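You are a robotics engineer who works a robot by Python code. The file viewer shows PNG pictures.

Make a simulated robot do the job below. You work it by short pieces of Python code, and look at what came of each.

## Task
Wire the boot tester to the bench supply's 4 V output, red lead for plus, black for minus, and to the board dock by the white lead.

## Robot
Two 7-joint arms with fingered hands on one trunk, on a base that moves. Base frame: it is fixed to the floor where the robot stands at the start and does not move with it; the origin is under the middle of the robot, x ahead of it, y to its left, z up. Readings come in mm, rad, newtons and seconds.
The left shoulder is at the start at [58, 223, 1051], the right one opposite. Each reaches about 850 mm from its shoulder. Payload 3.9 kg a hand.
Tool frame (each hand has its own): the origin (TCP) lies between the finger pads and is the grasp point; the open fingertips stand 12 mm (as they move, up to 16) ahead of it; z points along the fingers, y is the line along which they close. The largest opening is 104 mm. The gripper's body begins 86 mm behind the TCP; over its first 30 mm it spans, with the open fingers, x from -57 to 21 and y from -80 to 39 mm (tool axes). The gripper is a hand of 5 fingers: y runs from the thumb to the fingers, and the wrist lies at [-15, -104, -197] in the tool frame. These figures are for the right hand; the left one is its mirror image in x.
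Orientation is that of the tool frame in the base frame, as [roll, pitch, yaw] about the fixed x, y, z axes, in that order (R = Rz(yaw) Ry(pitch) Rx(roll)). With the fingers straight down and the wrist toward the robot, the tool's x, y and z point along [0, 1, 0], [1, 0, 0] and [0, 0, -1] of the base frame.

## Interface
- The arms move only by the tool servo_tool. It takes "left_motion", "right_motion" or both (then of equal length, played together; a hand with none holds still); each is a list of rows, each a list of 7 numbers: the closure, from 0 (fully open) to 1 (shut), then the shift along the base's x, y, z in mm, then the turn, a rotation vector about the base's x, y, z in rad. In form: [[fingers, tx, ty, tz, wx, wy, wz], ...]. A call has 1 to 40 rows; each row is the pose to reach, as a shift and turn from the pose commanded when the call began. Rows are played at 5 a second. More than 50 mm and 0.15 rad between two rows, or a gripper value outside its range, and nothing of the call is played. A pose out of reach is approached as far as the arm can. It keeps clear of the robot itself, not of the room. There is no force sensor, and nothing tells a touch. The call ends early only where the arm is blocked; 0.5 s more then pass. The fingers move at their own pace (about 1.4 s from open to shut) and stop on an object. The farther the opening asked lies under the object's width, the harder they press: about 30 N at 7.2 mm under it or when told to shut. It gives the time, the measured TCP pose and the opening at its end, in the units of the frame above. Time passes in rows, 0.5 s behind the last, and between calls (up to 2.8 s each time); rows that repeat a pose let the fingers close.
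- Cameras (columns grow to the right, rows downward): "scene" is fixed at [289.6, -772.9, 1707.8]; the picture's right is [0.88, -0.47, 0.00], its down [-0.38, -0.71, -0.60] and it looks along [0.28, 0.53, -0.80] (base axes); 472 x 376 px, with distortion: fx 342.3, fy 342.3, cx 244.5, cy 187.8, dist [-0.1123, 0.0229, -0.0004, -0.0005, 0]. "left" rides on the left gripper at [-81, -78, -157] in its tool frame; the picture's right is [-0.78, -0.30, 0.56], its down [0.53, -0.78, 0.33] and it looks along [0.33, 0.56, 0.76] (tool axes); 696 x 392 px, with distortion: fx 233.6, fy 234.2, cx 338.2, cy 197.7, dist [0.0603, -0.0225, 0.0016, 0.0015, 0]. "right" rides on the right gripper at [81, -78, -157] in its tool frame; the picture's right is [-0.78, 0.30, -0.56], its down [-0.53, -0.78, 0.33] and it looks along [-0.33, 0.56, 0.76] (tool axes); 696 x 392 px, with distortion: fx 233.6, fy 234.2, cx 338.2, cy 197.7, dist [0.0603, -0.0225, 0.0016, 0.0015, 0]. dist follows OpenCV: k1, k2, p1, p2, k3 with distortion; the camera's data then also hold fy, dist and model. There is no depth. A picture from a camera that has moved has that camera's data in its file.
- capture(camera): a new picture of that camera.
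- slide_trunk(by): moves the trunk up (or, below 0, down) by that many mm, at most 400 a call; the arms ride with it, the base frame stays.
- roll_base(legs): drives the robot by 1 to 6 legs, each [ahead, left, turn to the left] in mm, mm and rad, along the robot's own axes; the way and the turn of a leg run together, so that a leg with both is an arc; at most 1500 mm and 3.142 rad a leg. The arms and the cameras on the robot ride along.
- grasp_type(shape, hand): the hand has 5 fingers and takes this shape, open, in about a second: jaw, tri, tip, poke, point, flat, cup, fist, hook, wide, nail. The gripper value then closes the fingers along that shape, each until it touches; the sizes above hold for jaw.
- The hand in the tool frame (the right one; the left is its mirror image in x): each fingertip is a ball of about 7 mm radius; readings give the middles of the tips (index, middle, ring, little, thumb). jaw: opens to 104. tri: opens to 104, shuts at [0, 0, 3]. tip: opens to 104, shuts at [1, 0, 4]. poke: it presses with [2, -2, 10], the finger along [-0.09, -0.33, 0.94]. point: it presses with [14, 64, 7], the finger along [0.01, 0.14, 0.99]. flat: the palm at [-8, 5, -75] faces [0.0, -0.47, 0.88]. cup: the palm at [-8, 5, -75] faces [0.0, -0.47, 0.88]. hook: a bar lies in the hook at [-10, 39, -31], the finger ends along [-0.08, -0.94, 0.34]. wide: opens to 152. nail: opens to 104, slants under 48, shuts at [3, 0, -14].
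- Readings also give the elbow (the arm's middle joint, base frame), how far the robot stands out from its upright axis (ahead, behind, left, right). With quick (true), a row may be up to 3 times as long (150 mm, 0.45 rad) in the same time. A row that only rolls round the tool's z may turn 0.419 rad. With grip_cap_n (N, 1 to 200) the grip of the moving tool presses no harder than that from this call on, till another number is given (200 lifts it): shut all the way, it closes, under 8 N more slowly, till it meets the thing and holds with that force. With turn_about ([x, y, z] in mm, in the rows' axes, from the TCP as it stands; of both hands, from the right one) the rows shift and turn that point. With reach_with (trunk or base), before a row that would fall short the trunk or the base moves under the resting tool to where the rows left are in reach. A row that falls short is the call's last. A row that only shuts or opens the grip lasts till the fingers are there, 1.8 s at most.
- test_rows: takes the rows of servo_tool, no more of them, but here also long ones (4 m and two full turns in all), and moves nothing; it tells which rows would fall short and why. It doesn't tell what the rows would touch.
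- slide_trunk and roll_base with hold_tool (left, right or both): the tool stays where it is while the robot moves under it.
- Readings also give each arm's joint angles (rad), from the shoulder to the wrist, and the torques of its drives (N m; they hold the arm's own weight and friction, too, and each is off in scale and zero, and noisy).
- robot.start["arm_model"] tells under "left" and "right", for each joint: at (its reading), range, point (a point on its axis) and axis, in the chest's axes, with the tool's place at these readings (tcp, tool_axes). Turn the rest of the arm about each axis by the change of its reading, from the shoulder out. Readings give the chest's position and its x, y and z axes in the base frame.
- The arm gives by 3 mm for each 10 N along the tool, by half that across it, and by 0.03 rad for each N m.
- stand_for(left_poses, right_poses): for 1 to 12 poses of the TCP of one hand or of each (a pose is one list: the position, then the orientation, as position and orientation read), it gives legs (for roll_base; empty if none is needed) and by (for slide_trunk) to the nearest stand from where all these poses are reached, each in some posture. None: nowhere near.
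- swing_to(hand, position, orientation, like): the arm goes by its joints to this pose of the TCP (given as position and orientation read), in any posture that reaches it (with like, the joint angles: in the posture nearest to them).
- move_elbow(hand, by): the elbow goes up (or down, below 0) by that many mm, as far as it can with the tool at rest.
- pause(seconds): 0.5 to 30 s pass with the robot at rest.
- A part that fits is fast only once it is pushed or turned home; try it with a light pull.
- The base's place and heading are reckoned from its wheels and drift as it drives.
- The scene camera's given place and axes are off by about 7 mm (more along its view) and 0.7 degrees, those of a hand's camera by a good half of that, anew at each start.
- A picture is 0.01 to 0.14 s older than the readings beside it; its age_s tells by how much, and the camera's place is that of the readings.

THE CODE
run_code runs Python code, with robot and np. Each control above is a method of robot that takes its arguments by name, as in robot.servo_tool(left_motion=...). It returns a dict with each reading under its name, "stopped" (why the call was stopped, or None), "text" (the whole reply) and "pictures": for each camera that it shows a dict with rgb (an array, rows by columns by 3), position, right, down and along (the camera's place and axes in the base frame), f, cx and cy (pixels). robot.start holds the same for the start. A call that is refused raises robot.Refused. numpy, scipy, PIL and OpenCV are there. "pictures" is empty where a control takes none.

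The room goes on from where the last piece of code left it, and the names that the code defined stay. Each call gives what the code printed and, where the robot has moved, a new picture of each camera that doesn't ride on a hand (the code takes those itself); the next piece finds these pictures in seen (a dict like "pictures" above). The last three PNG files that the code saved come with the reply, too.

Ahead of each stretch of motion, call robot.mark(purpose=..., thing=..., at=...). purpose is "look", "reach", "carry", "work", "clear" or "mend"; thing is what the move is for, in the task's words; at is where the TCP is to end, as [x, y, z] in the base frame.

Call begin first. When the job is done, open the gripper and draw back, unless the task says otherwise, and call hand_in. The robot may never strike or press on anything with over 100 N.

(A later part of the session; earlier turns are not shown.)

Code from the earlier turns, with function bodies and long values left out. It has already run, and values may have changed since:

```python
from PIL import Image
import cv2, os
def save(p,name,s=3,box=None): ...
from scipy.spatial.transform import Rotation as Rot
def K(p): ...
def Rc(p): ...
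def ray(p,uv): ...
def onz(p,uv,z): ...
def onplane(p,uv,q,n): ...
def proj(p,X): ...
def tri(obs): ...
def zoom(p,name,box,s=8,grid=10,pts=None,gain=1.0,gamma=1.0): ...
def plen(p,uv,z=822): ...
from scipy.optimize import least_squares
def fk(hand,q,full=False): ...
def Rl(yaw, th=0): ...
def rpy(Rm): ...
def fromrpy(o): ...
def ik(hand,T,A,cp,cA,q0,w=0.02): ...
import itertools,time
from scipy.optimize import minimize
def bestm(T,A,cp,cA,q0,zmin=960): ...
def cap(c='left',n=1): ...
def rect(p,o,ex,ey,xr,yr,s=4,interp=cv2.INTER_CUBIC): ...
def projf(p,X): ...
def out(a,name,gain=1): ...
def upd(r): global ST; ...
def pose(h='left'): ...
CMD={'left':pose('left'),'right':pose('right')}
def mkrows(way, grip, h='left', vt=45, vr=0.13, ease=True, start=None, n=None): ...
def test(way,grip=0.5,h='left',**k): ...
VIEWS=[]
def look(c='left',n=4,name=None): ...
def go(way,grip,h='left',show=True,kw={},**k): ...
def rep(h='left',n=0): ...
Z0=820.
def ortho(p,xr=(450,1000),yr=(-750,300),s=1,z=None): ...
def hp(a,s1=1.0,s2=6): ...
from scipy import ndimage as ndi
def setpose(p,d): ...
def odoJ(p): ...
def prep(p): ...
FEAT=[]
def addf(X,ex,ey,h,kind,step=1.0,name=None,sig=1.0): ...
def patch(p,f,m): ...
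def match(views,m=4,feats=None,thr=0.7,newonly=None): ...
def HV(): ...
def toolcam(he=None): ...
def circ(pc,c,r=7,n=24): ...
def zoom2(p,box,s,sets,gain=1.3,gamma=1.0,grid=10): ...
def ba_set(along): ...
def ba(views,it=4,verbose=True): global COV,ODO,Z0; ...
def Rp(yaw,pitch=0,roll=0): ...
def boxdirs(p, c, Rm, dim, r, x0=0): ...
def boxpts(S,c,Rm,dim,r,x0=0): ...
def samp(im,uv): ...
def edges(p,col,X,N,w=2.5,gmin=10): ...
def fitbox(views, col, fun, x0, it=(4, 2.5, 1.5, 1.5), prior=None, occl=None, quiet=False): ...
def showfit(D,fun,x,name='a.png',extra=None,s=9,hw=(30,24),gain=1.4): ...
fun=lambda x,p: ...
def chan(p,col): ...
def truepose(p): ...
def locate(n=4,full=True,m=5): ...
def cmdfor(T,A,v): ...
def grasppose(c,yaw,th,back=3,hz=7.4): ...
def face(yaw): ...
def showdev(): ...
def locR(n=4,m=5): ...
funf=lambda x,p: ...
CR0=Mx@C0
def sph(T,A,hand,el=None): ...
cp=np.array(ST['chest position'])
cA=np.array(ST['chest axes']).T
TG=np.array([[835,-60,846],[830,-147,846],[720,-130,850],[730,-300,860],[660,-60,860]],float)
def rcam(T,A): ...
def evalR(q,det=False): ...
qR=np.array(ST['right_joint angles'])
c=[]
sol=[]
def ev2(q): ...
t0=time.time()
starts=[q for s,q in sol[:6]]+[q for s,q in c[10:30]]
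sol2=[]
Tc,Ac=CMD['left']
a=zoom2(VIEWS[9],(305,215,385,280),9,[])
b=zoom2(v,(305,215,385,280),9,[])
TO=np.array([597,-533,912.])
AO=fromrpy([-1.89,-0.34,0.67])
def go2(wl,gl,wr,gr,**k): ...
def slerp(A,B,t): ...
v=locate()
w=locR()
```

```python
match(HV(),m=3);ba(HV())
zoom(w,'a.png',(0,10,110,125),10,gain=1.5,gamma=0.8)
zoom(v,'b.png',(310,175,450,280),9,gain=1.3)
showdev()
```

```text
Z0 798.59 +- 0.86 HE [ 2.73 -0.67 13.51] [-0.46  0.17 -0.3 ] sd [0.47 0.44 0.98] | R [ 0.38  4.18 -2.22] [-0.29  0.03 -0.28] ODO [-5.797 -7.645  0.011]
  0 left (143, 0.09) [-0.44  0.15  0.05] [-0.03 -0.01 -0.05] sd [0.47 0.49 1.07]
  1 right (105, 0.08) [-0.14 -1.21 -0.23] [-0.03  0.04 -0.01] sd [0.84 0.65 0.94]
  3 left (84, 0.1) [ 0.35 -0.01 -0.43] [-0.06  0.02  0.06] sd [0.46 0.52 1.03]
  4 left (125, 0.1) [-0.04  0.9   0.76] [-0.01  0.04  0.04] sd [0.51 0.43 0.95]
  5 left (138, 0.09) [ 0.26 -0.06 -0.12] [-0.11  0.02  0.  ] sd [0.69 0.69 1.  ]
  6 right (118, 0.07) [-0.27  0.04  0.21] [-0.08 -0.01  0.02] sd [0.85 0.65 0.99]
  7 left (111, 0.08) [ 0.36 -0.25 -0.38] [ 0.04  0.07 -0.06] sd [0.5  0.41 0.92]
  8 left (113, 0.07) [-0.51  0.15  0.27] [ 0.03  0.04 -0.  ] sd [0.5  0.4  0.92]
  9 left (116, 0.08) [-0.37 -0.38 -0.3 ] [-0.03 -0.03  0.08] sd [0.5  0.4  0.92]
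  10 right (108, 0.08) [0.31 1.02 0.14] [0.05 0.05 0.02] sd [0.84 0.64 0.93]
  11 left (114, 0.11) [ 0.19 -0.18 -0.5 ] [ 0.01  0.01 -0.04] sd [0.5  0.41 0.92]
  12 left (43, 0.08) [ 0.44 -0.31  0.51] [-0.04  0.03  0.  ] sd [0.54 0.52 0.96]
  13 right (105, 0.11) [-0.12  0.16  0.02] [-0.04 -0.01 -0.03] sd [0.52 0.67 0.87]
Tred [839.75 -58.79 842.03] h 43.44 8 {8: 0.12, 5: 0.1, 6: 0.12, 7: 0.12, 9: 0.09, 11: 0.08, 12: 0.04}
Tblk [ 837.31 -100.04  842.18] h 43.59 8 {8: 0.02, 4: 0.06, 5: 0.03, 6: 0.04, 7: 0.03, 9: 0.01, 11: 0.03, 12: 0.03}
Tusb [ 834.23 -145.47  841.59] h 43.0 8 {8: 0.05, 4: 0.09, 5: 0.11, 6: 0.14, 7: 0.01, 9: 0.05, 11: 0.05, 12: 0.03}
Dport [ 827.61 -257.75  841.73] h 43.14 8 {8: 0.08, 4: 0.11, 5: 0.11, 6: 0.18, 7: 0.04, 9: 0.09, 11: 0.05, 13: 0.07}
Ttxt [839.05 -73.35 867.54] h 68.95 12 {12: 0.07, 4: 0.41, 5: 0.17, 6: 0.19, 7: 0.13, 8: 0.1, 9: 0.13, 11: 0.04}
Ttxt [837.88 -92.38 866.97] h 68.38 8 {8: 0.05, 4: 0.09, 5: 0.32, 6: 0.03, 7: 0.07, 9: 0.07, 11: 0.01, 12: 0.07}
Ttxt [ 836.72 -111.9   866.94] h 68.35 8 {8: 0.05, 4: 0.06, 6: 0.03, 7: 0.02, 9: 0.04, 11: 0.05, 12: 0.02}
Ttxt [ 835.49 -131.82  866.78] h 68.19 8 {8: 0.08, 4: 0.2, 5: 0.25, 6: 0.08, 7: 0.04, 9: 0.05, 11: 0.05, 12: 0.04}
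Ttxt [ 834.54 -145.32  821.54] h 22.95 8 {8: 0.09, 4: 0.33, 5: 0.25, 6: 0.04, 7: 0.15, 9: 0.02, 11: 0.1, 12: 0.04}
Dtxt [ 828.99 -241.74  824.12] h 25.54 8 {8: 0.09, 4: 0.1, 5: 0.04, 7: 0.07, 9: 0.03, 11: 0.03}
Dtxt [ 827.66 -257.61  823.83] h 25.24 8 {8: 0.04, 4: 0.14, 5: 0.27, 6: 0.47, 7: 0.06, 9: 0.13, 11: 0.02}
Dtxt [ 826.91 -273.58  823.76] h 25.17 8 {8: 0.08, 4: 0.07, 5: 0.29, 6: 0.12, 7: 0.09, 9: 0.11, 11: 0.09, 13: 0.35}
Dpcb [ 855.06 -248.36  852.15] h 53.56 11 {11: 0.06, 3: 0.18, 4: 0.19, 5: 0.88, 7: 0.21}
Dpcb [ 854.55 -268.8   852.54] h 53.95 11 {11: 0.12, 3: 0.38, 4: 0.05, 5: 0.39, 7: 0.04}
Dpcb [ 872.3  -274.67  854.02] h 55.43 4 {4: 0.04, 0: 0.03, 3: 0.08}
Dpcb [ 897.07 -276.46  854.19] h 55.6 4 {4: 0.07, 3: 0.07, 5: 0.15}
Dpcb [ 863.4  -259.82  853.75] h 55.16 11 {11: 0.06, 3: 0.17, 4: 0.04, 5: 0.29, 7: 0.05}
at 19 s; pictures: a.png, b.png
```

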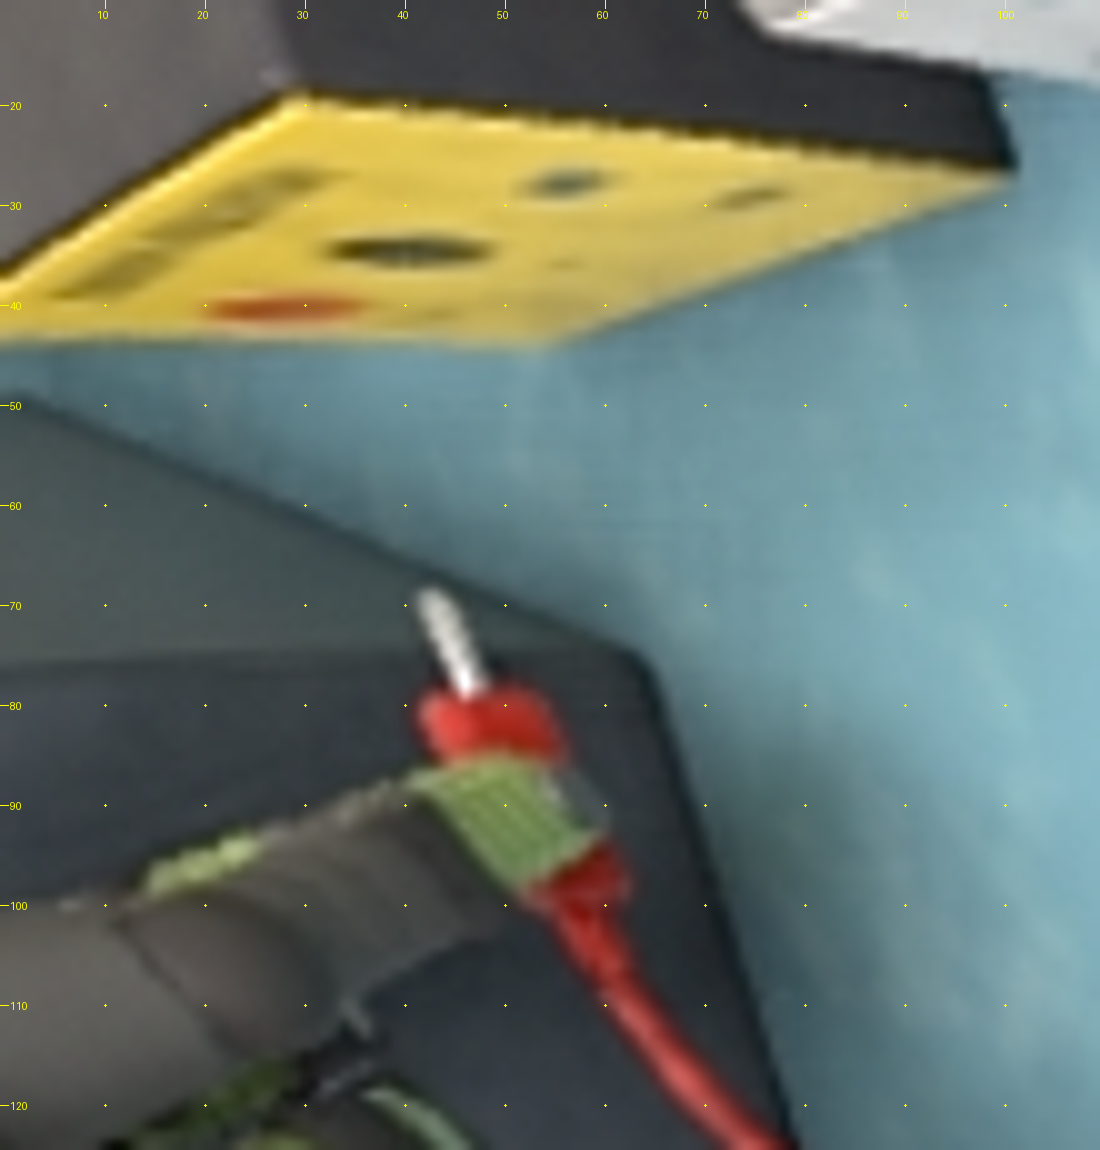

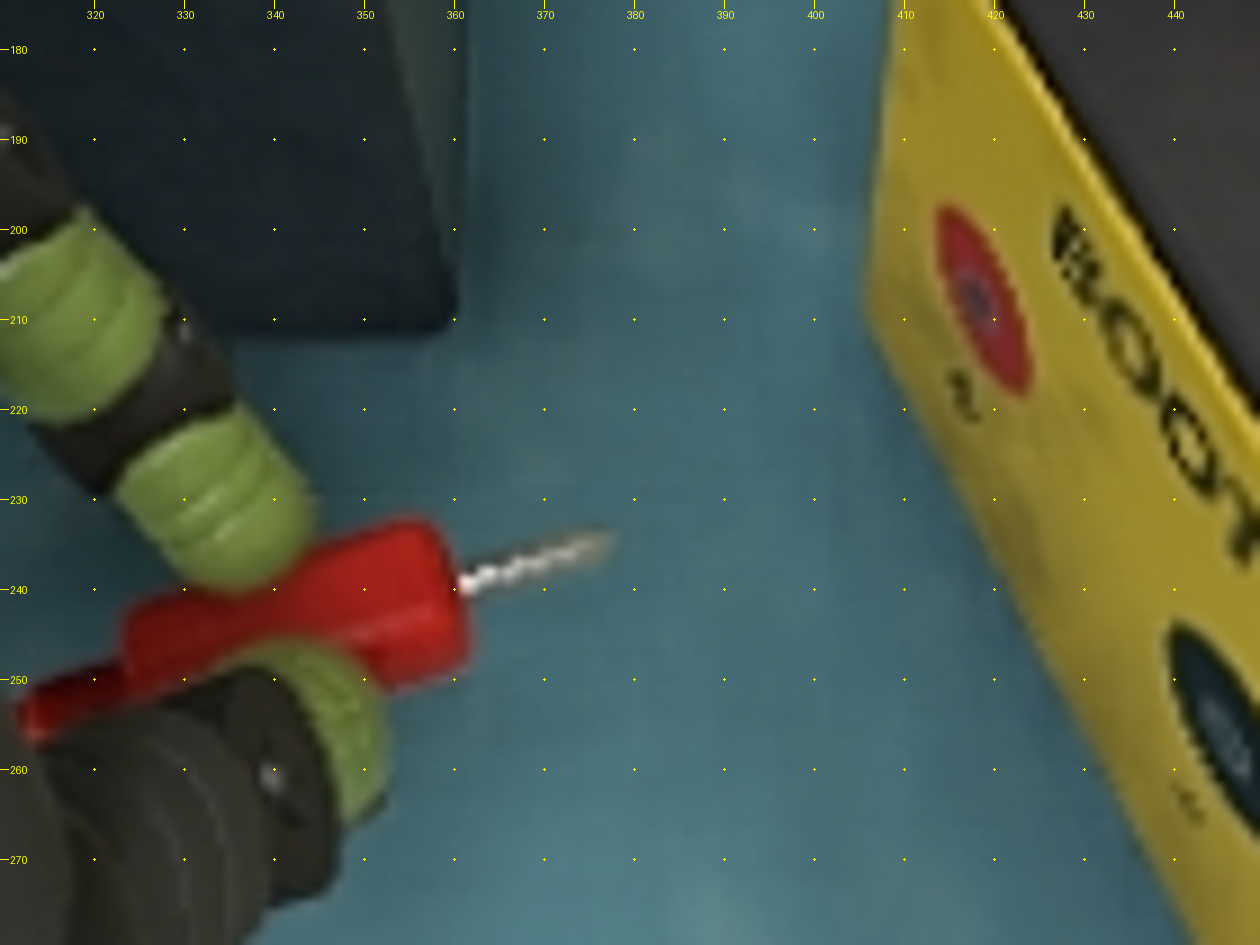

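```python
def ringfit(X,yaw,views,ch=1,rad=13,show=None,box=None,minc=0.12):
    ex,ey=face(yaw);n=np.cross(ex,ey);obs=[];ims=[]
    for p in views:
        dv=p['position']-X;cs=n@dv/np.linalg.norm(dv);u=projf(p,X)[0]
        if cs<minc or not(8<u[0]<688 and 8<u[1]<384) or (X-p['position'])@p['along']<40: continue
        hx,hy=(rad,rad) if box is None else box
        a=rect(p,X,ex,ey,(-hx,hx+.1),(-hy-.1,hy),5);g=a[...,ch]
        xs=np.arange(-hx,hx+.1,.2)[:g.shape[1]];ys=np.arange(hy,-hy-.1,-.2)[:g.shape[0]];xx,yy=np.meshgrid(xs,ys)
        border=(np.hypot(xx,yy)>rad-1.5)&(np.hypot(xx,yy)<rad) if box is None else (np.abs(xx)>hx-1)|(np.abs(yy)>hy-.8)
        co=np.linalg.lstsq(np.c_[np.ones(border.sum()),xx[border],yy[border]],g[border],rcond=None)[0];bg=co[0]+co[1]*xx+co[2]*yy
        if np.std((g-bg)[border])>0.13*bg.mean(): continue
        rel=g/bg;lo_=np.percentile(rel[(np.hypot(xx,yy)<rad-4)],10)
        if lo_>0.8: continue
        al=np.clip(((1-rel)/(1-lo_)-.3)/.3,0,1)
        lab,_=ndi.label(al>0);k=np.bincount(lab[lab>0]).argmax();m=ndi.binary_fill_holes(lab==k);al=al*m;al[ndi.binary_erosion(ndi.binary_fill_holes(al>0.9),iterations=1)]=1
        cx,cy=(al*xx).sum()/al.sum(),(al*yy).sum()/al.sum()
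        obs.append((p,projf(p,X+cx*ex+cy*ey)[0],(round(cx,2),round(cy,2)),round(np.sqrt(al.sum()*.04/np.pi),1)));ims.append(a)
    o=least_squares(lambda Y:np.concatenate([projf(p,Y)[0]-u for p,u,*_ in obs]),X,loss='cauchy',f_scale=.2)
    print('centre',o.x.round(2),'h',round(o.x[2]-Z0,2),[(p['id'],np.round(projf(p,o.x)[0]-u,2).tolist(),float(r_)) for p,u,c,r_ in obs])
    if show: out(cv2.resize(np.hstack(ims[-8:]),None,fx=1.4,fy=1.4),show,1.4)
    return o.x
def feat(n): return [f for f in FEAT if f['name']==n][0]['X']
TY=-4.0
Tred=ringfit(feat('Tred'),TY,HV(),show='a.png');Tblk=ringfit(feat('Tblk'),TY,HV(),show='b.png')
Tusb=ringfit(feat('Tusb'),TY,HV(),box=(11,7),show='c.png')
print(np.degrees(np.arctan2(-(Tred-Tusb)[0],(Tred-Tusb)[1])))
def pinline(p,u0,u1,ch=0,hw=4.5,lev=35,verbose=False):
    # centre line and end of the bright pin; u0 near the root, u1 near the tip
    u0=np.array(u0,float);u1=np.array(u1,float);g=np.asarray(p['rgb'],np.float32)[...,ch]
    for _ in range(2):
        Ln=np.linalg.norm(u1-u0);d=(u1-u0)/Ln;n=np.array([-d[1],d[0]]);s=np.arange(-hw,hw+.01,.1);C=[]
        for t in np.arange(0.22*Ln,0.85*Ln,0.5):
            pr=samp(g,u0+t*d+s[:,None]*n);bg=np.interp(s,[-hw+.4,hw-.4],[pr[:8].mean(),pr[-8:].mean()]);al=np.clip((pr-bg-8)/lev,0,1)
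            if al.sum()>3: C.append((t,(al*s).sum()/al.sum(),al.sum()*.1))
        C=np.array(C);k=np.polyfit(C[:,0],C[:,1],1);u0,u1=u0+k[1]*n,u1+np.polyval(k,Ln)*n
    d=(u1-u0)/np.linalg.norm(u1-u0);t=np.arange(-4,4.01,.1);pr=np.mean([samp(g,u1+t[:,None]*d+o*n) for o in(-.5,0,.5)],0)
    gr=-(pr[10:]-pr[:-10]);end=u1+t[5:-5][gr.argmax()]*d
    return dict(pts=np.array([u0+d*t_ for t_ in C[:,0]]),end=end,d=d,w=C[:,2].mean())
pl=pinline(v,(360.7,239.6),(377.5,234.3));pr_=pinline(w,(46.8,79.3),(42.5,68.3))
print(pl['end'],pl['w'],pr_['end'],pr_['w'])
print('tip',tri([(v,pl['end']),(w,pr_['end'])]),'root',tri([(v,pl['pts'][0]),(w,pr_['pts'][0])]))
def plane(p,a,b):
    o,d1=ray(p,a);o,d2=ray(p,b);n=np.cross(d1,d2);return n/np.linalg.norm(n)
ax=np.cross(plane(v,pl['pts'][0],pl['end']),plane(w,pr_['pts'][0],pr_['end']));ax/=np.linalg.norm(ax)*np.sign(ax[0])
print('yaw',np.degrees(np.arctan2(ax[1],ax[0])),'up',np.degrees(np.arcsin(ax[2])))
Tt,At=truepose(v);print(Tt,[(Tt+At@t).round(1) for t in v['tips'][[0,4]]])
print('supply corner top',tri([(v,np.array([339,117.5])),(VIEWS[5],np.array([355.2,151.3])),(VIEWS[4],np.array([412.5,44]))]),'bottom',onz(v,(360,211),Z0))
```

```text
centre [840.03 -56.6  840.42] h 41.84 [(3, [0.04, 0.19], 8.6), (4, [-0.03, 0.02], 8.9), (5, [-0.02, 0.04], 8.6), (6, [-0.15, -0.03], 8.7), (7, [0.0, -0.03], 8.9), (8, [0.05, -0.07], 9.0), (9, [0.01, 0.01], 9.0), (11, [0.02, -0.02], 9.0), (12, [0.08, 0.02], 9.0), (13, [0.31, 0.13], 8.6)]
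centre [837.53 -98.3  840.28] h 41.69 [(0, [-0.11, 0.15], 8.9), (3, [-0.13, 0.09], 8.8), (4, [-0.07, -0.03], 9.2), (5, [0.04, 0.03], 8.8), (6, [-0.1, 0.05], 8.8), (7, [0.03, 0.03], 9.2), (8, [0.02, -0.04], 9.1), (9, [0.05, -0.03], 9.1), (11, [0.02, 0.02], 9.1), (12, [0.09, -0.02], 9.1), (13, [0.31, 0.07], 8.8)]
centre [ 834.25 -145.14  840.44] h 41.85 [(0, [0.18, 0.09], 6.5), (3, [0.08, 0.19], 6.0), (4, [0.02, 0.04], 5.2), (5, [0.1, -0.0], 5.2), (6, [-0.06, 0.07], 5.5), (7, [0.01, -0.05], 5.3), (8, [-0.01, -0.11], 5.3), (9, [0.05, -0.05], 5.3), (11, [-0.0, 0.01], 5.3), (12, [0.0, -0.03], 5.2), (13, [0.22, 0.03], 5.6)]
-3.7372568251780396
[377.752 234.433] 2.804946046507624 [42.495 68.517] 3.7353569749705873
tip (array([800.4, -65.4, 842.8]), [[0.0, -0.0], [0.0, 0.0]]) root (array([789.3, -64.6, 843.3]), [[-0.2, 0.1], [-0.1, -0.1]])
yaw -3.859738029048596 up -2.465024169647605
[767.687 -62.726 851.915] [array([770.4, -52.3, 849.6]), array([769.2, -73.1, 850.9])]
supply corner top (array([799.8, -16.5, 920.5]), [[-1.2, 0.9], [-0.1, 0.0], [0.7, -0.3]]) bottom [799.647 -16.625 798.589]
at 19 s; pictures: a.png, b.png, c.png
```

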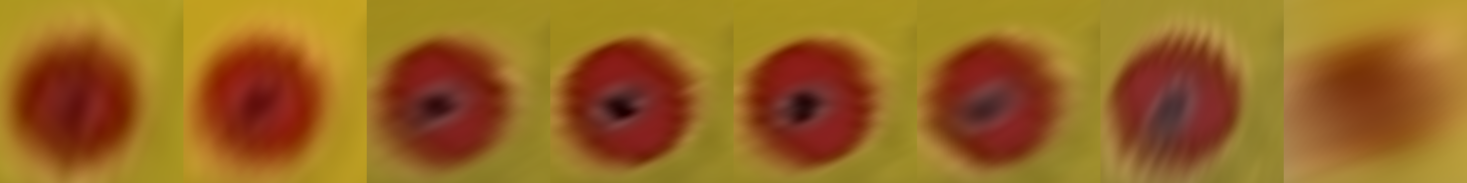

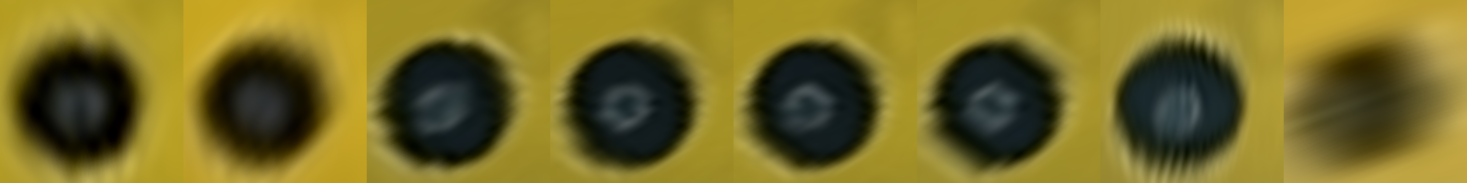

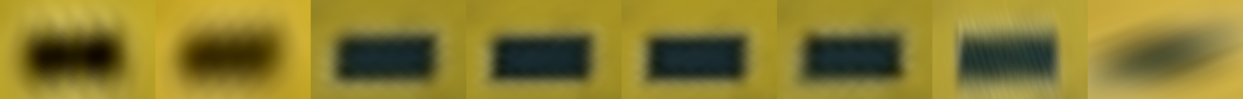

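```python
def pinpose(v,w,pl,pr_,bl=(0,0),br=(0,0)):
    a,e1=tri([(v,pl['end']+bl),(w,pr_['end']+br)])
    nl=plane(v,pl['pts'][0]+bl,pl['end']+bl);nr=plane(w,pr_['pts'][0]+br,pr_['end']+br)
    ax=np.cross(nl,nr);ax/=np.linalg.norm(ax)
    if (projf(v,a+ax)[0]-projf(v,a)[0])@pl['d']<0: ax=-ax
    o,d=ray(v,pl['end']+bl);tip=o+d*((w['position']-o)@nr)/(d@nr)
    return tip,ax
def inhand(v,tip,ax):
    T,A=truepose(v);return A.T@(tip-T),A.T@ax
def align(a,b):
    c=np.cross(a,b);s=np.linalg.norm(c)
    return np.eye(3) if s<1e-9 else Rot.from_rotvec(c/s*np.arctan2(s,a@b)).as_matrix()
def toolfor(ih,sock,yaw,gap,th=24,roll=0,up=0,off=(0,0)):
    d=Rp(yaw)[:,0];dd=Rp(yaw,-up)[:,0];A=Rl(yaw,th);A=align(A@ih[1],dd)@A;A=Rot.from_rotvec(dd*np.radians(roll)).as_matrix()@A
    return np.array(sock)-gap*d+off[0]*Rp(yaw)[:,1]+[0,0,off[1]]-A@ih[0],A
def rel(tip,ax,sock,yaw):
    M=Rp(yaw);e=M.T@(tip-sock);a=M.T@ax
    print('tip rel socket (ahead,left,up)',e.round(2),'yaw',np.degrees(np.arctan2(a[1],a[0])).round(1),'up',np.degrees(np.arcsin(a[2])).round(1));return e
TY=-3.7
tip,ax=pinpose(v,w,pl,pr_,(0.08,0.02),(0.3,0.1));rel(tip,ax,Tred,TY)
IH=inhand(v,tip,ax);print(IH)
pc=toolcam()
for nm,u in (('DIP back',(335,218)),('PIP back',(306,174)),('MCP back',(262,150)),('MCP2',(240,148))): print(nm,onplane(pc,u,[-3,0,0],[1,0,0]).round())
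Tt,At=truepose(v)
zoom2(w,(10,60,80,120),12,[(circ(w,Tt+At@v['tips'][4]),(0,255,255)),(circ(w,Tt+At@v['tips'][0]),(255,0,255)),(projf(w,[tip-ax*t for t in(0,14,29,44)]),(255,255,0))],gain=1.5,gamma=.8).save('a.png')
T,A=toolfor(IH,Tred,TY,7,roll=18);print(T,(T+A@[15,-104,-197]).round(),(T+A@[0,41,-40]).round(),(T+A@[0,41,-80]).round())
Tc,Ac=cmdfor(T,A,v);test([(Tc,Ac),(Tc+[24,-1.5,0],Ac)],1.0)
```

```text
tip rel socket (ahead,left,up) [-38.93 -11.22   2.06] yaw -0.2 up -2.5
(array([-26.274,  -1.554,  21.837]), array([-0.897, -0.037,  0.441]))
DIP back [-3. 23.  7.]
PIP back [ -3.  59. -18.]
MCP back [ -3.  56. -63.]
MCP2 [ -3.  45. -81.]
[799.73  -56.143 848.145] [ 693. -204.  977.] [782. -28. 895.] [764. -38. 929.]
4 rows: every row is in reach
left fingertips at the last pose, as now bent (base frame): [[826.0, -48.0, 849.0], [788.0, -73.0, 893.0], [771.0, -74.0, 891.0], [757.0, -76.0, 890.0], [824.0, -67.0, 845.0]]
at 19 s; pictures: scene, a.png
```

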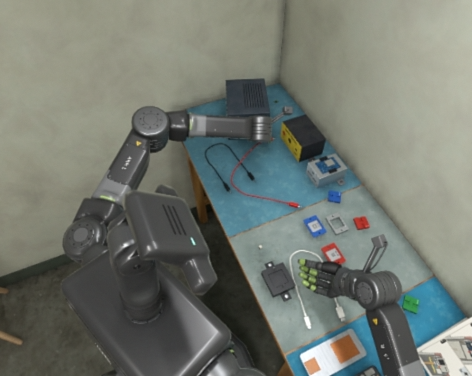

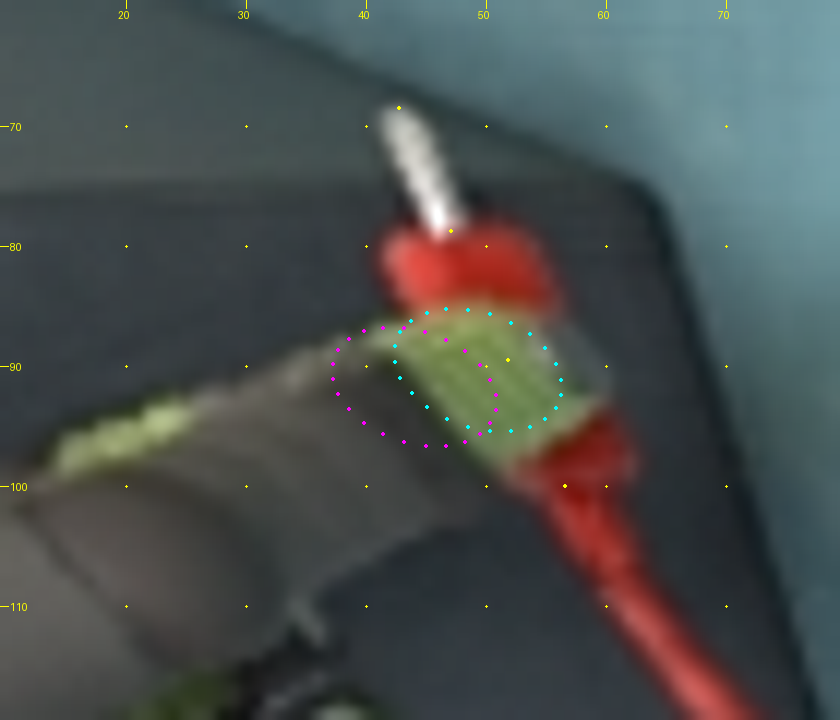

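```python
T,A=toolfor(IH,Tred,TY,7,roll=26);print(T,(T+A@[15,-104,-197]).round(),(T+A@[-8,50,-27]).round(),(T+A@[0,41,-80]).round())
Tc,Ac=cmdfor(T,A,v);test([(Tc,Ac),(Tc+[24,-1.5,0],Ac)],1.0)
T0,A0=CMD['left']
go([(T0+(Tc-T0)*[0.35,0.2,0.3],slerp(A0,Ac,0.65)),(Tc,Ac)],1.0,vt=14,vr=0.09)
v=locate();w=locR()
def predict(v,ih):
    T,A=truepose(v);return T+A@ih[0],A@ih[1]
tip,ax=predict(v,IH);rel(tip,ax,Tred,TY)
def showpair(v,w,tip,ax,sock,name='a.png',ln=14):
    ims=[]
    for p in (v,w):
        c=np.round(projf(p,tip-5*ax)[0]).astype(int)
        ims.append(np.array(zoom2(p,(c[0]-40,c[1]-35,c[0]+40,c[1]+35),10,[(projf(p,[tip,tip-ln*ax]),(0,255,255)),(projf(p,[sock]),(255,255,255))],gain=1.4,gamma=.9)))
    Image.fromarray(np.hstack(ims)).save(name)
showpair(v,w,tip,ax,Tred);save(v,'l.png',2)
```

```text
[799.662 -57.194 847.77 ] [ 692. -222.  954.] [795. -24. 895.] [763. -51. 930.]
6 rows: every row is in reach
left fingertips at the last pose, as now bent (base frame): [[826.0, -49.0, 850.0], [788.0, -80.0, 890.0], [770.0, -81.0, 888.0], [757.0, -83.0, 887.0], [824.0, -68.0, 843.0]]
6 rows t 21.0 pos [799.4 -58.3 847.2] err [-0.6 -1.8  1.3] rot err deg [-0.03  0.11  0.01] open 11.7 
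  q [1.843, 0.346, -2.101, 1.178, 0.642, -1.391, 2.409] elbow [422.4, -132.5, 1071.0] 
  tips [[-1.3, 10.5, 3.1], [8.4, -1.1, -58.1], [25.2, -3.8, -65.2], [37.3, -5.9, -70.0], [-1.3, -10.3, 1.7]] 
  tau [19.96, -3.35, 3.59, -1.09, -1.24, 0.08, -0.16]
Z0 798.69 +- 0.78 HE [ 2.71 -0.75 13.31] [-0.46  0.17 -0.29] sd [0.46 0.41 0.85] | R [ 0.49  4.26 -2.41] [-0.28  0.03 -0.28] ODO [-5.806 -7.57   0.011]
  14 left (8, 0.05) [-0.01 -0.29  0.17] [-0.    0.04  0.01] sd [0.53 0.52 0.8 ]
true-cmd [-0.34 -2.06  2.  ] [0.02 0.3  0.03] true [799.64 -58.53 847.86]
Z0 798.54 +- 0.7 HE [ 2.74 -0.7  13.46] [-0.46  0.16 -0.3 ] sd [0.43 0.39 0.81] | R [ 0.43  4.31 -2.25] [-0.27  0.03 -0.27] ODO [-5.831 -7.574  0.011]
  15 right (96, 0.07) [-0.17  0.16 -0.02] [-0.03 -0.02 -0.04] sd [0.5  0.58 0.72]
tip rel socket (ahead,left,up) [-6.96 -1.52  0.04] yaw -0.2 up -0.0
at 21 s; pictures: scene, a.png, l.png
```

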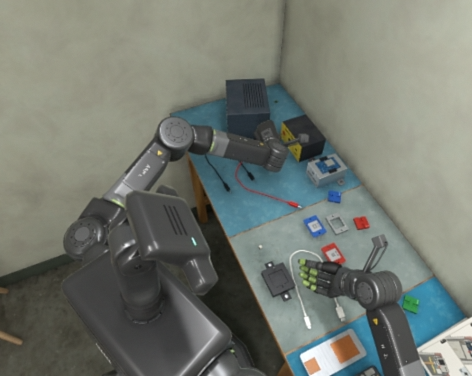

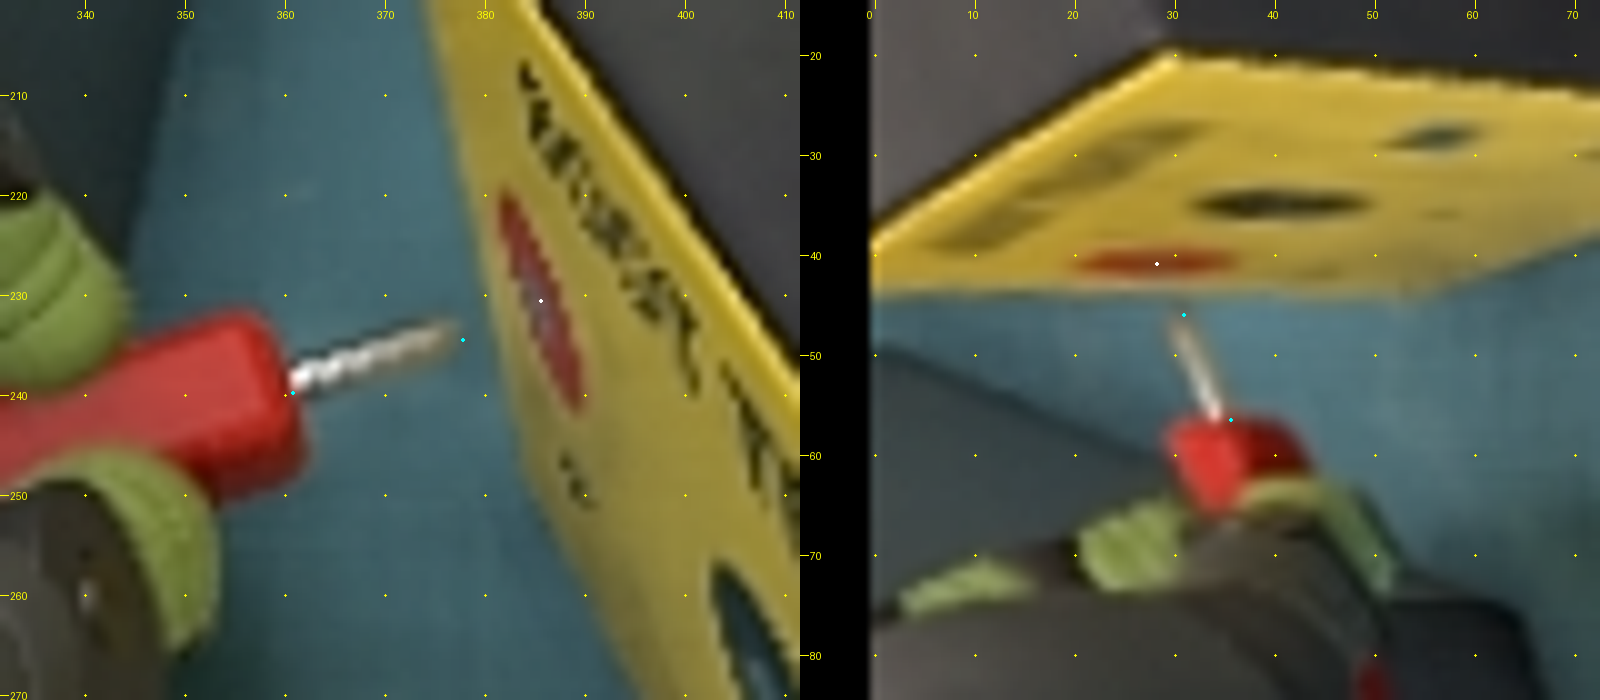

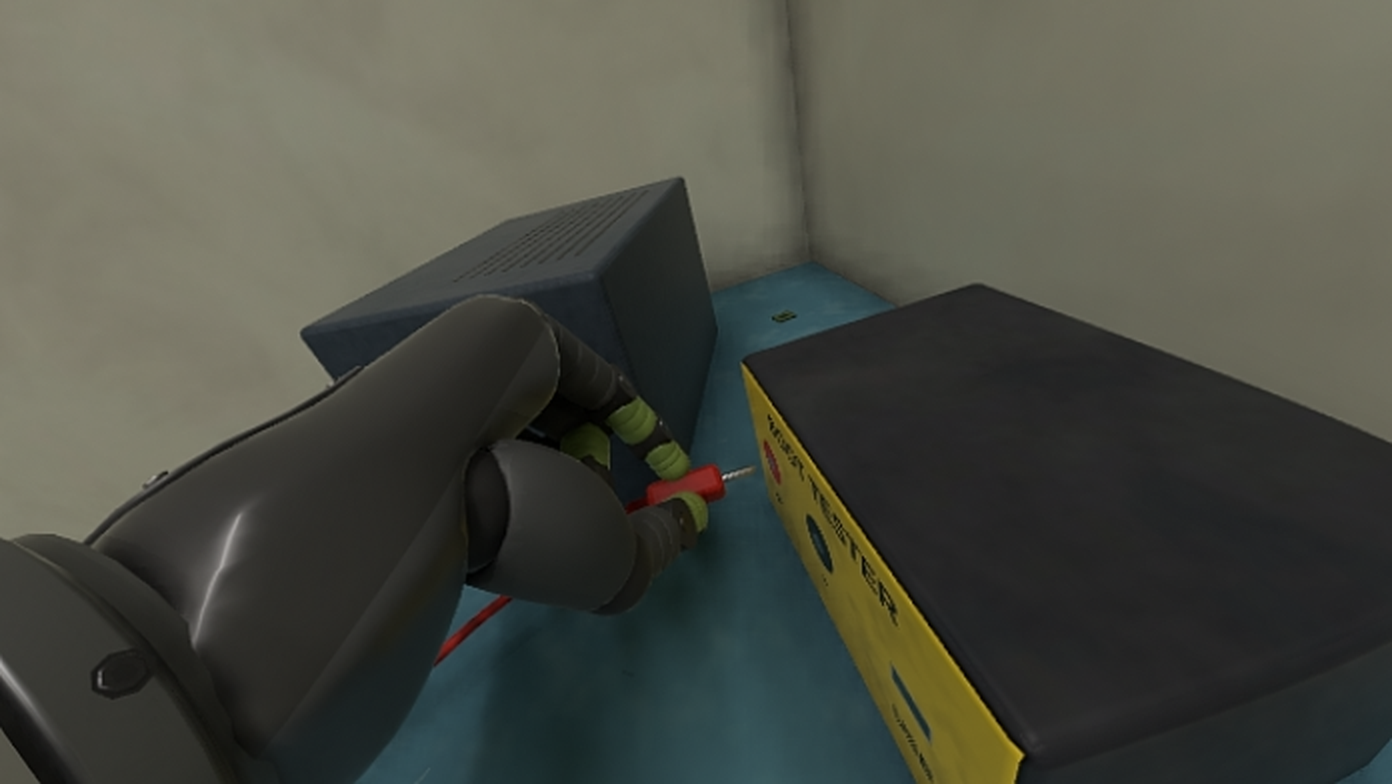

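```python
_prep=prep
def prep(p):
    new='g2' not in p
    _prep(p)
    if new:
        a=np.asarray(p['rgb'],np.float32);r,g,b=[cv2.GaussianBlur(a[...,i],(0,0),0.6) for i in range(3)]
        blue=(b>1.17*r)&(g>1.2*r)&(g>0.82*b)&(g<1.08*b)&((g>55)|((g>30)&(g>1.45*r)))
        p['mblue']=ndi.binary_erosion(ndi.binary_closing(blue,iterations=1),iterations=2).astype(np.float32);p['g2']=1
# more landmarks: tester top, supply side and top, small chip on the mat
d=Rp(TY)[:,0];l=Rp(TY)[:,1]
for a in (16,40,64):
    for b in (0,-26,-52,-78,-100): addf(Tred+a*d+b*l+[0,0,38],d,l,12,'top',0.75,'Ttop',0.9)
print(onz(VIEWS[12],(404,83.5),Z0+1),tri([(VIEWS[12],np.array([404,83.5])),(VIEWS[4],np.array([455.5,46]))]))
addf(onz(VIEWS[12],(404,83.5),Z0+1),d,l,14,'dev',1.0,'chip',1.0)
match(HV(),m=3);ba(HV(),verbose=3)
print([(f['X'].round(1).tolist(),len(f['obs'])) for f in FEAT if f['kind']=='top'])
def sockbias(p,X,yaw,**k):
    ex,ey=face(yaw);r=k.get('rad',12);hx,hy=k.get('box',(r,r))
    # centre of the ring as this view shows it, minus its projection
    u=projf(p,X)[0];t=np.linspace(0,2*np.pi,72,endpoint=False)
    if 'rectsz' in k:
        a,b=k['rectsz'];s=np.linspace(-.7,.7,12);o=np.ones(12)
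        P=np.r_[np.c_[s*a,o*b],np.c_[s*a,-o*b],np.c_[o*a,s*b],np.c_[-o*a,s*b]];N=np.r_[np.c_[0*o,o],np.c_[0*o,-o],np.c_[o,0*o],np.c_[-o,0*o]]
    else: N=np.c_[np.cos(t),np.sin(t)];P=9*N
    B=np.array([ex,ey]);Xs=X+P@B;uv=projf(p,Xs);tg=projf(p,Xs+0.1*(N@[[0,1],[-1,0]])@B)-uv;n=np.c_[tg[:,1],-tg[:,0]];n/=np.linalg.norm(n,axis=1)[:,None]
    n*=np.sign(((projf(p,Xs+.1*N@B)-uv)*n).sum(1))[:,None]
    g=np.asarray(p['rgb'],np.float32)[...,1];s=np.arange(-2,2.01,.1);pr=samp(g,uv[:,None]+s[None,:,None]*n[:,None]);gr=pr[:,8:]-pr[:,:-8];e=s[4:-4][gr.argmax(1)];ok=gr.max(1)>0.3*np.median(gr.max(1))
    o=least_squares(lambda x:(n@x[:2]+x[2]-e)[ok],[0,0,0],loss='cauchy',f_scale=.2);return -o.x[:2]
Tred=ringfit(Tred,TY,HV())
bl=sockbias(v,Tred,TY);br=sockbias(w,Tred,TY);print(bl,br)
pl=pinline(v,(360.7,238.5),(377.3,233));pr_=pinline(w,(34.6,57),(30.3,46.3),hw=4)
print(pl['end'],pl['w'],pr_['end'],pr_['w'])
tip,ax=pinpose(v,w,pl,pr_,bl,br);rel(tip,ax,Tred,TY)
print(inhand(v,tip,ax),IH)
showpair(v,w,tip,ax,Tred)
```

```text
[932.848 146.924 799.539] (array([934.2, 149.3, 797.7]), [[0.0, -0.0], [-0.0, 0.0]])
Z0 798.42 +- 0.7 HE [ 2.73 -0.7  13.55] [-0.46  0.17 -0.3 ] sd [0.43 0.39 0.8 ] | R [ 0.39  4.27 -2.16] [-0.28  0.03 -0.27] ODO [-5.85  -7.485  0.011]
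  13 right (119, 0.08) [0.03 0.14 0.07] [-0.05 -0.   -0.02] sd [0.49 0.57 0.71]
  14 left (27, 0.09) [-0.09 -0.41  0.17] [-0.02 -0.01  0.04] sd [0.47 0.45 0.76]
  15 right (104, 0.08) [-0.12  0.2  -0.02] [-0.04 -0.02 -0.04] sd [0.5  0.57 0.71]
[([856.8, -57.3, 877.9], 7), ([854.9, -83.3, 878.1], 8), ([853.2, -109.4, 878.1], 8), ([851.2, -135.2, 878.1], 8), ([849.7, -157.3, 878.3], 10), ([880.2, -58.8, 878.0], 7), ([878.8, -84.9, 878.0], 7), ([877.0, -110.9, 878.0], 8), ([875.1, -136.9, 878.1], 10), ([873.8, -158.8, 878.1], 8), ([904.4, -60.3, 877.9], 6), ([902.7, -86.4, 878.0], 7), ([900.9, -112.5, 878.1], 7), ([899.3, -138.5, 878.1], 8), ([898.1, -160.3, 878.0], 6)]
centre [840.11 -56.25 840.2 ] h 41.78 [(3, [0.13, 0.19], 8.6), (4, [-0.01, -0.01], 9.0), (5, [-0.01, -0.0], 8.9), (6, [-0.13, -0.06], 8.9), (7, [0.03, -0.09], 9.1), (8, [0.03, -0.11], 9.1), (9, [-0.01, -0.03], 9.1), (11, [0.01, -0.02], 9.1), (12, [0.06, -0.01], 9.2), (13, [0.24, 0.07], 8.6), (14, [0.01, 0.11], 8.9), (15, [0.1, 0.06], 9.0)]
[0.08  0.042] [0.005 0.093]
[375.498 234.239] 2.764363635276561 [30.55  47.169] 2.7020455770543013
tip rel socket (ahead,left,up) [-8.71 -1.99  1.25] yaw -2.6 up 0.3
(array([-25.155,  -1.125,  20.32 ]), array([-0.905, -0.072,  0.42 ])) (array([-26.274,  -1.554,  21.837]), array([-0.897, -0.037,  0.441]))
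at 21 s; pictures: a.png
```

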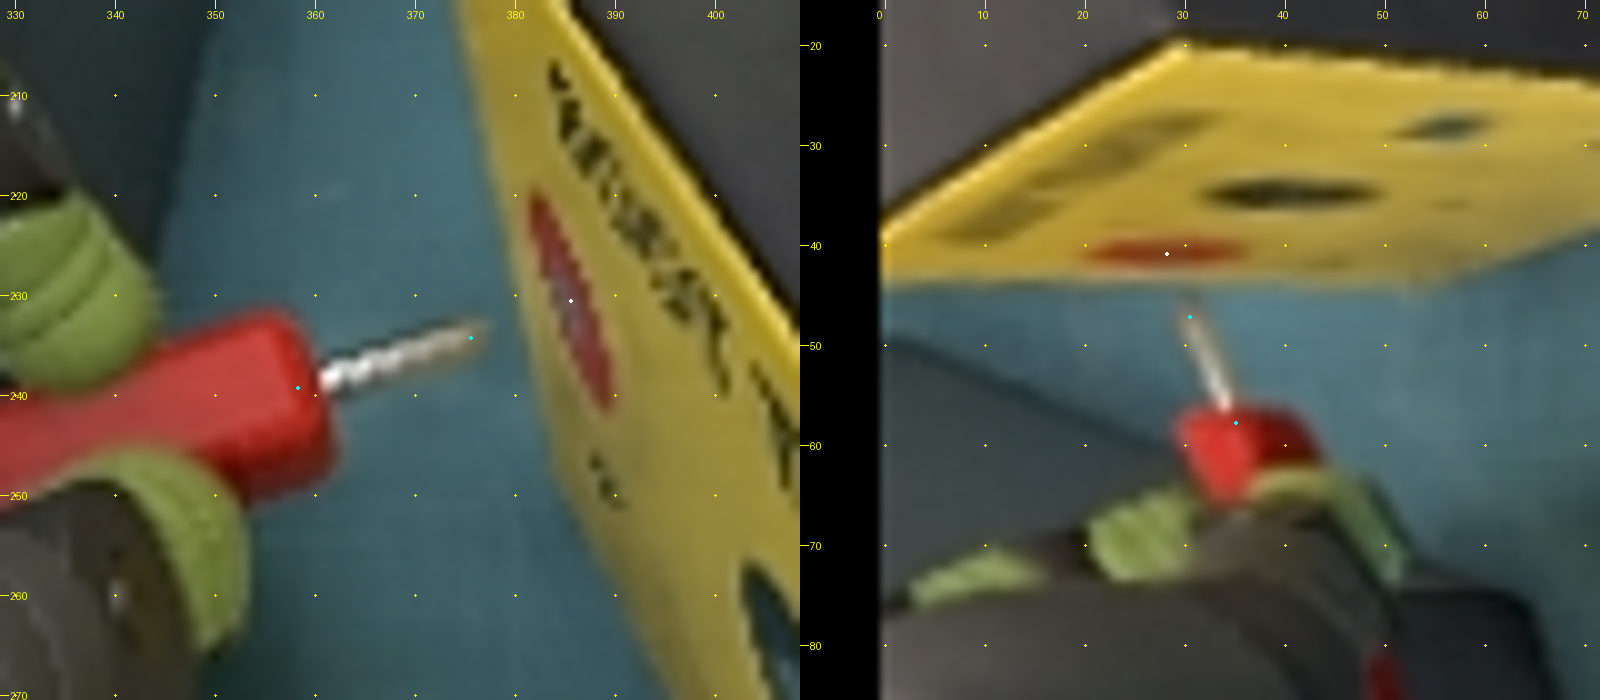

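```python
def nudge(yaw,f=0,l=0,u=0,grip=1.0,**k):
    T0,A0=CMD['left'];return go([(T0+Rp(yaw)@[f,l,u],A0)],grip,**k)
def pinline2(p,u0,u1,hw=4.5):
    # centre line by colour: pixels that are not the background's hue
    u0=np.array(u0,float);u1=np.array(u1,float);a=np.asarray(p['rgb'],np.float32)
    Ln=np.linalg.norm(u1-u0);d=(u1-u0)/Ln;n=np.array([-d[1],d[0]]);s=np.arange(-hw,hw+.01,.25);t=np.arange(-3,Ln+5,.25)
    uv=u0+t[None,:,None]*d+s[:,None,None]*n
    return np.stack([samp(a[...,c],uv) for c in range(3)],-1)
# in-hand tip: earlier depth, present pixel
o,dd=ray(v,np.array([377.4,233.5]));tp,_=predict(v,IH);tip=o+dd*((tp-o)@dd-0.3);IH=inhand(v,tip,predict(v,IH)[1]);rel(*predict(v,IH),Tred,TY)
robot.mark(purpose='work',thing='red lead',at=[821,-58,847])
nudge(TY,4.5,1.1,-0.7,n=2)
v=locate();w=locR()
tip,ax=predict(v,IH);rel(tip,ax,Tred,TY);showpair(v,w,tip,ax,Tred)
```

```text
tip rel socket (ahead,left,up) [-7.12 -1.62  1.11] yaw -0.2 up 0.0
2 rows t 21.9 pos [802.5 -55.4 847.2] err [-2.   0.3  2. ] rot err deg [-0.08  0.13  0.05] open 11.7 
  q [1.834, 0.335, -2.098, 1.148, 0.642, -1.377, 2.4] elbow [426.6, -133.9, 1067.7] 
  tips [[-1.3, 10.5, 3.1], [8.4, -1.1, -58.1], [25.2, -3.8, -65.2], [37.3, -5.9, -70.0], [-1.3, -10.3, 1.7]] 
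  tau [20.44, -3.44, 4.06, -0.95, -1.12, 0.06, -0.18]
Z0 798.51 +- 0.66 HE [ 2.69 -0.75 13.37] [-0.47  0.17 -0.31] sd [0.42 0.37 0.74] | R [ 0.47  4.35 -2.34] [-0.27  0.03 -0.28] ODO [-5.961 -7.515  0.011]
  16 left (27, 0.13) [ 0.37 -0.7   0.05] [-0.08 -0.01 -0.03] sd [0.46 0.43 0.71]
true-cmd [-0.68 -1.81  1.93] [-0.05  0.21  0.01] true [803.86 -57.47 847.08]
Z0 798.4 +- 0.63 HE [ 2.71 -0.7  13.44] [-0.47  0.17 -0.3 ] sd [0.41 0.36 0.73] | R [ 0.42  4.45 -2.31] [-0.26  0.04 -0.27] ODO [-5.952 -7.484  0.011]
  17 right (105, 0.07) [-0.13  0.19  0.21] [-0.05 -0.02 -0.02] sd [0.48 0.53 0.65]
tip rel socket (ahead,left,up) [-2.92 -0.21  0.35] yaw -0.2 up 0.1
at 22 s; pictures: scene, a.png
```

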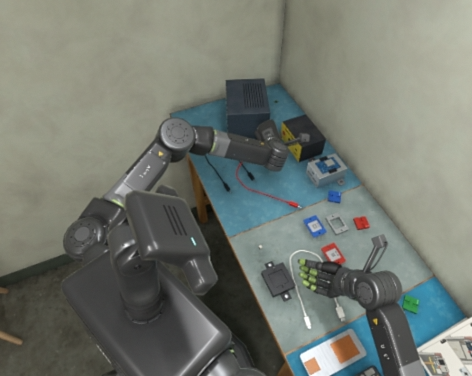

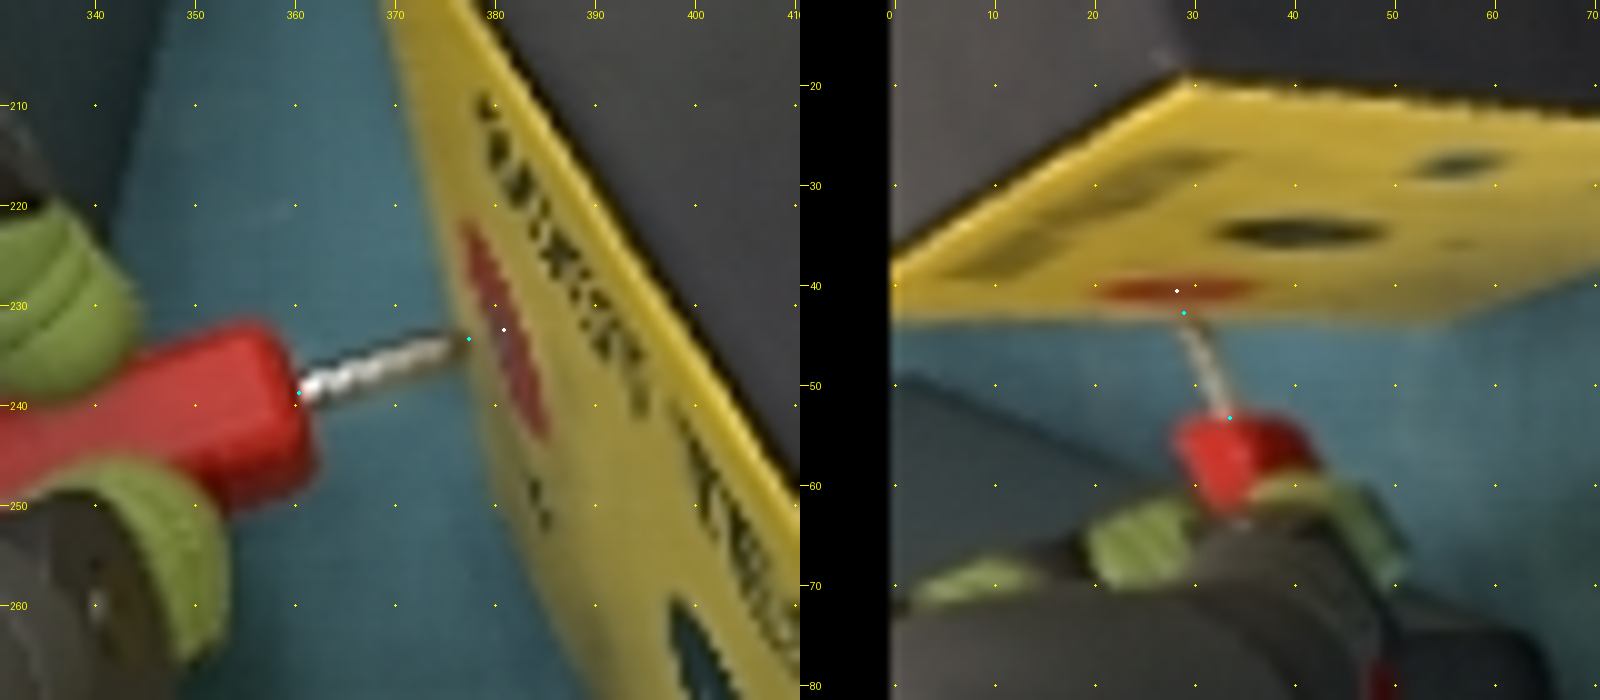

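```python
nudge(TY,9,0.1,-0.3,n=4)
v=locate();w=locR()
tip,ax=predict(v,IH);rel(tip,ax,Tred,TY);showpair(v,w,tip,ax,Tred)
```

```text
4 rows t 23.0 pos [809.9 -56.7 848. ] err [-3.6 -0.6  3.1] rot err deg [-0.14  0.32  0.11] open 11.7 
  q [1.822, 0.311, -2.089, 1.094, 0.649, -1.361, 2.377] elbow [427.2, -139.6, 1067.3] 
  tips [[-1.3, 10.5, 3.1], [8.4, -1.1, -58.1], [25.2, -3.8, -65.2], [37.3, -5.9, -70.0], [-1.3, -10.3, 1.7]] 
  tau [21.33, -3.75, 4.07, -1.25, -1.49, 0.6, -0.1]
Z0 798.4 +- 0.61 HE [ 2.63 -0.76 13.36] [-0.47  0.18 -0.3 ] sd [0.41 0.35 0.69] | R [ 0.51  4.5  -2.42] [-0.26  0.04 -0.27] ODO [-5.979 -7.364  0.011]
  18 left (20, 0.11) [-0.81 -0.08  0.25] [-0.12  0.04 -0.  ] sd [0.44 0.4  0.68]
true-cmd [-2.13 -1.77  2.87] [-0.04  0.3   0.09] true [811.39 -57.91 847.72]
Z0 798.38 +- 0.59 HE [ 2.64 -0.74 13.37] [-0.47  0.18 -0.29] sd [0.4  0.35 0.69] | R [ 0.46  4.53 -2.39] [-0.26  0.04 -0.26] ODO [-5.991 -7.365  0.011]
  19 right (109, 0.08) [0.08 0.12 0.17] [-0.04  0.01 -0.01] sd [0.47 0.51 0.61]
tip rel socket (ahead,left,up) [ 4.65 -0.07  0.92] yaw -0.1 up 0.0
at 23 s; pictures: scene, a.png
```

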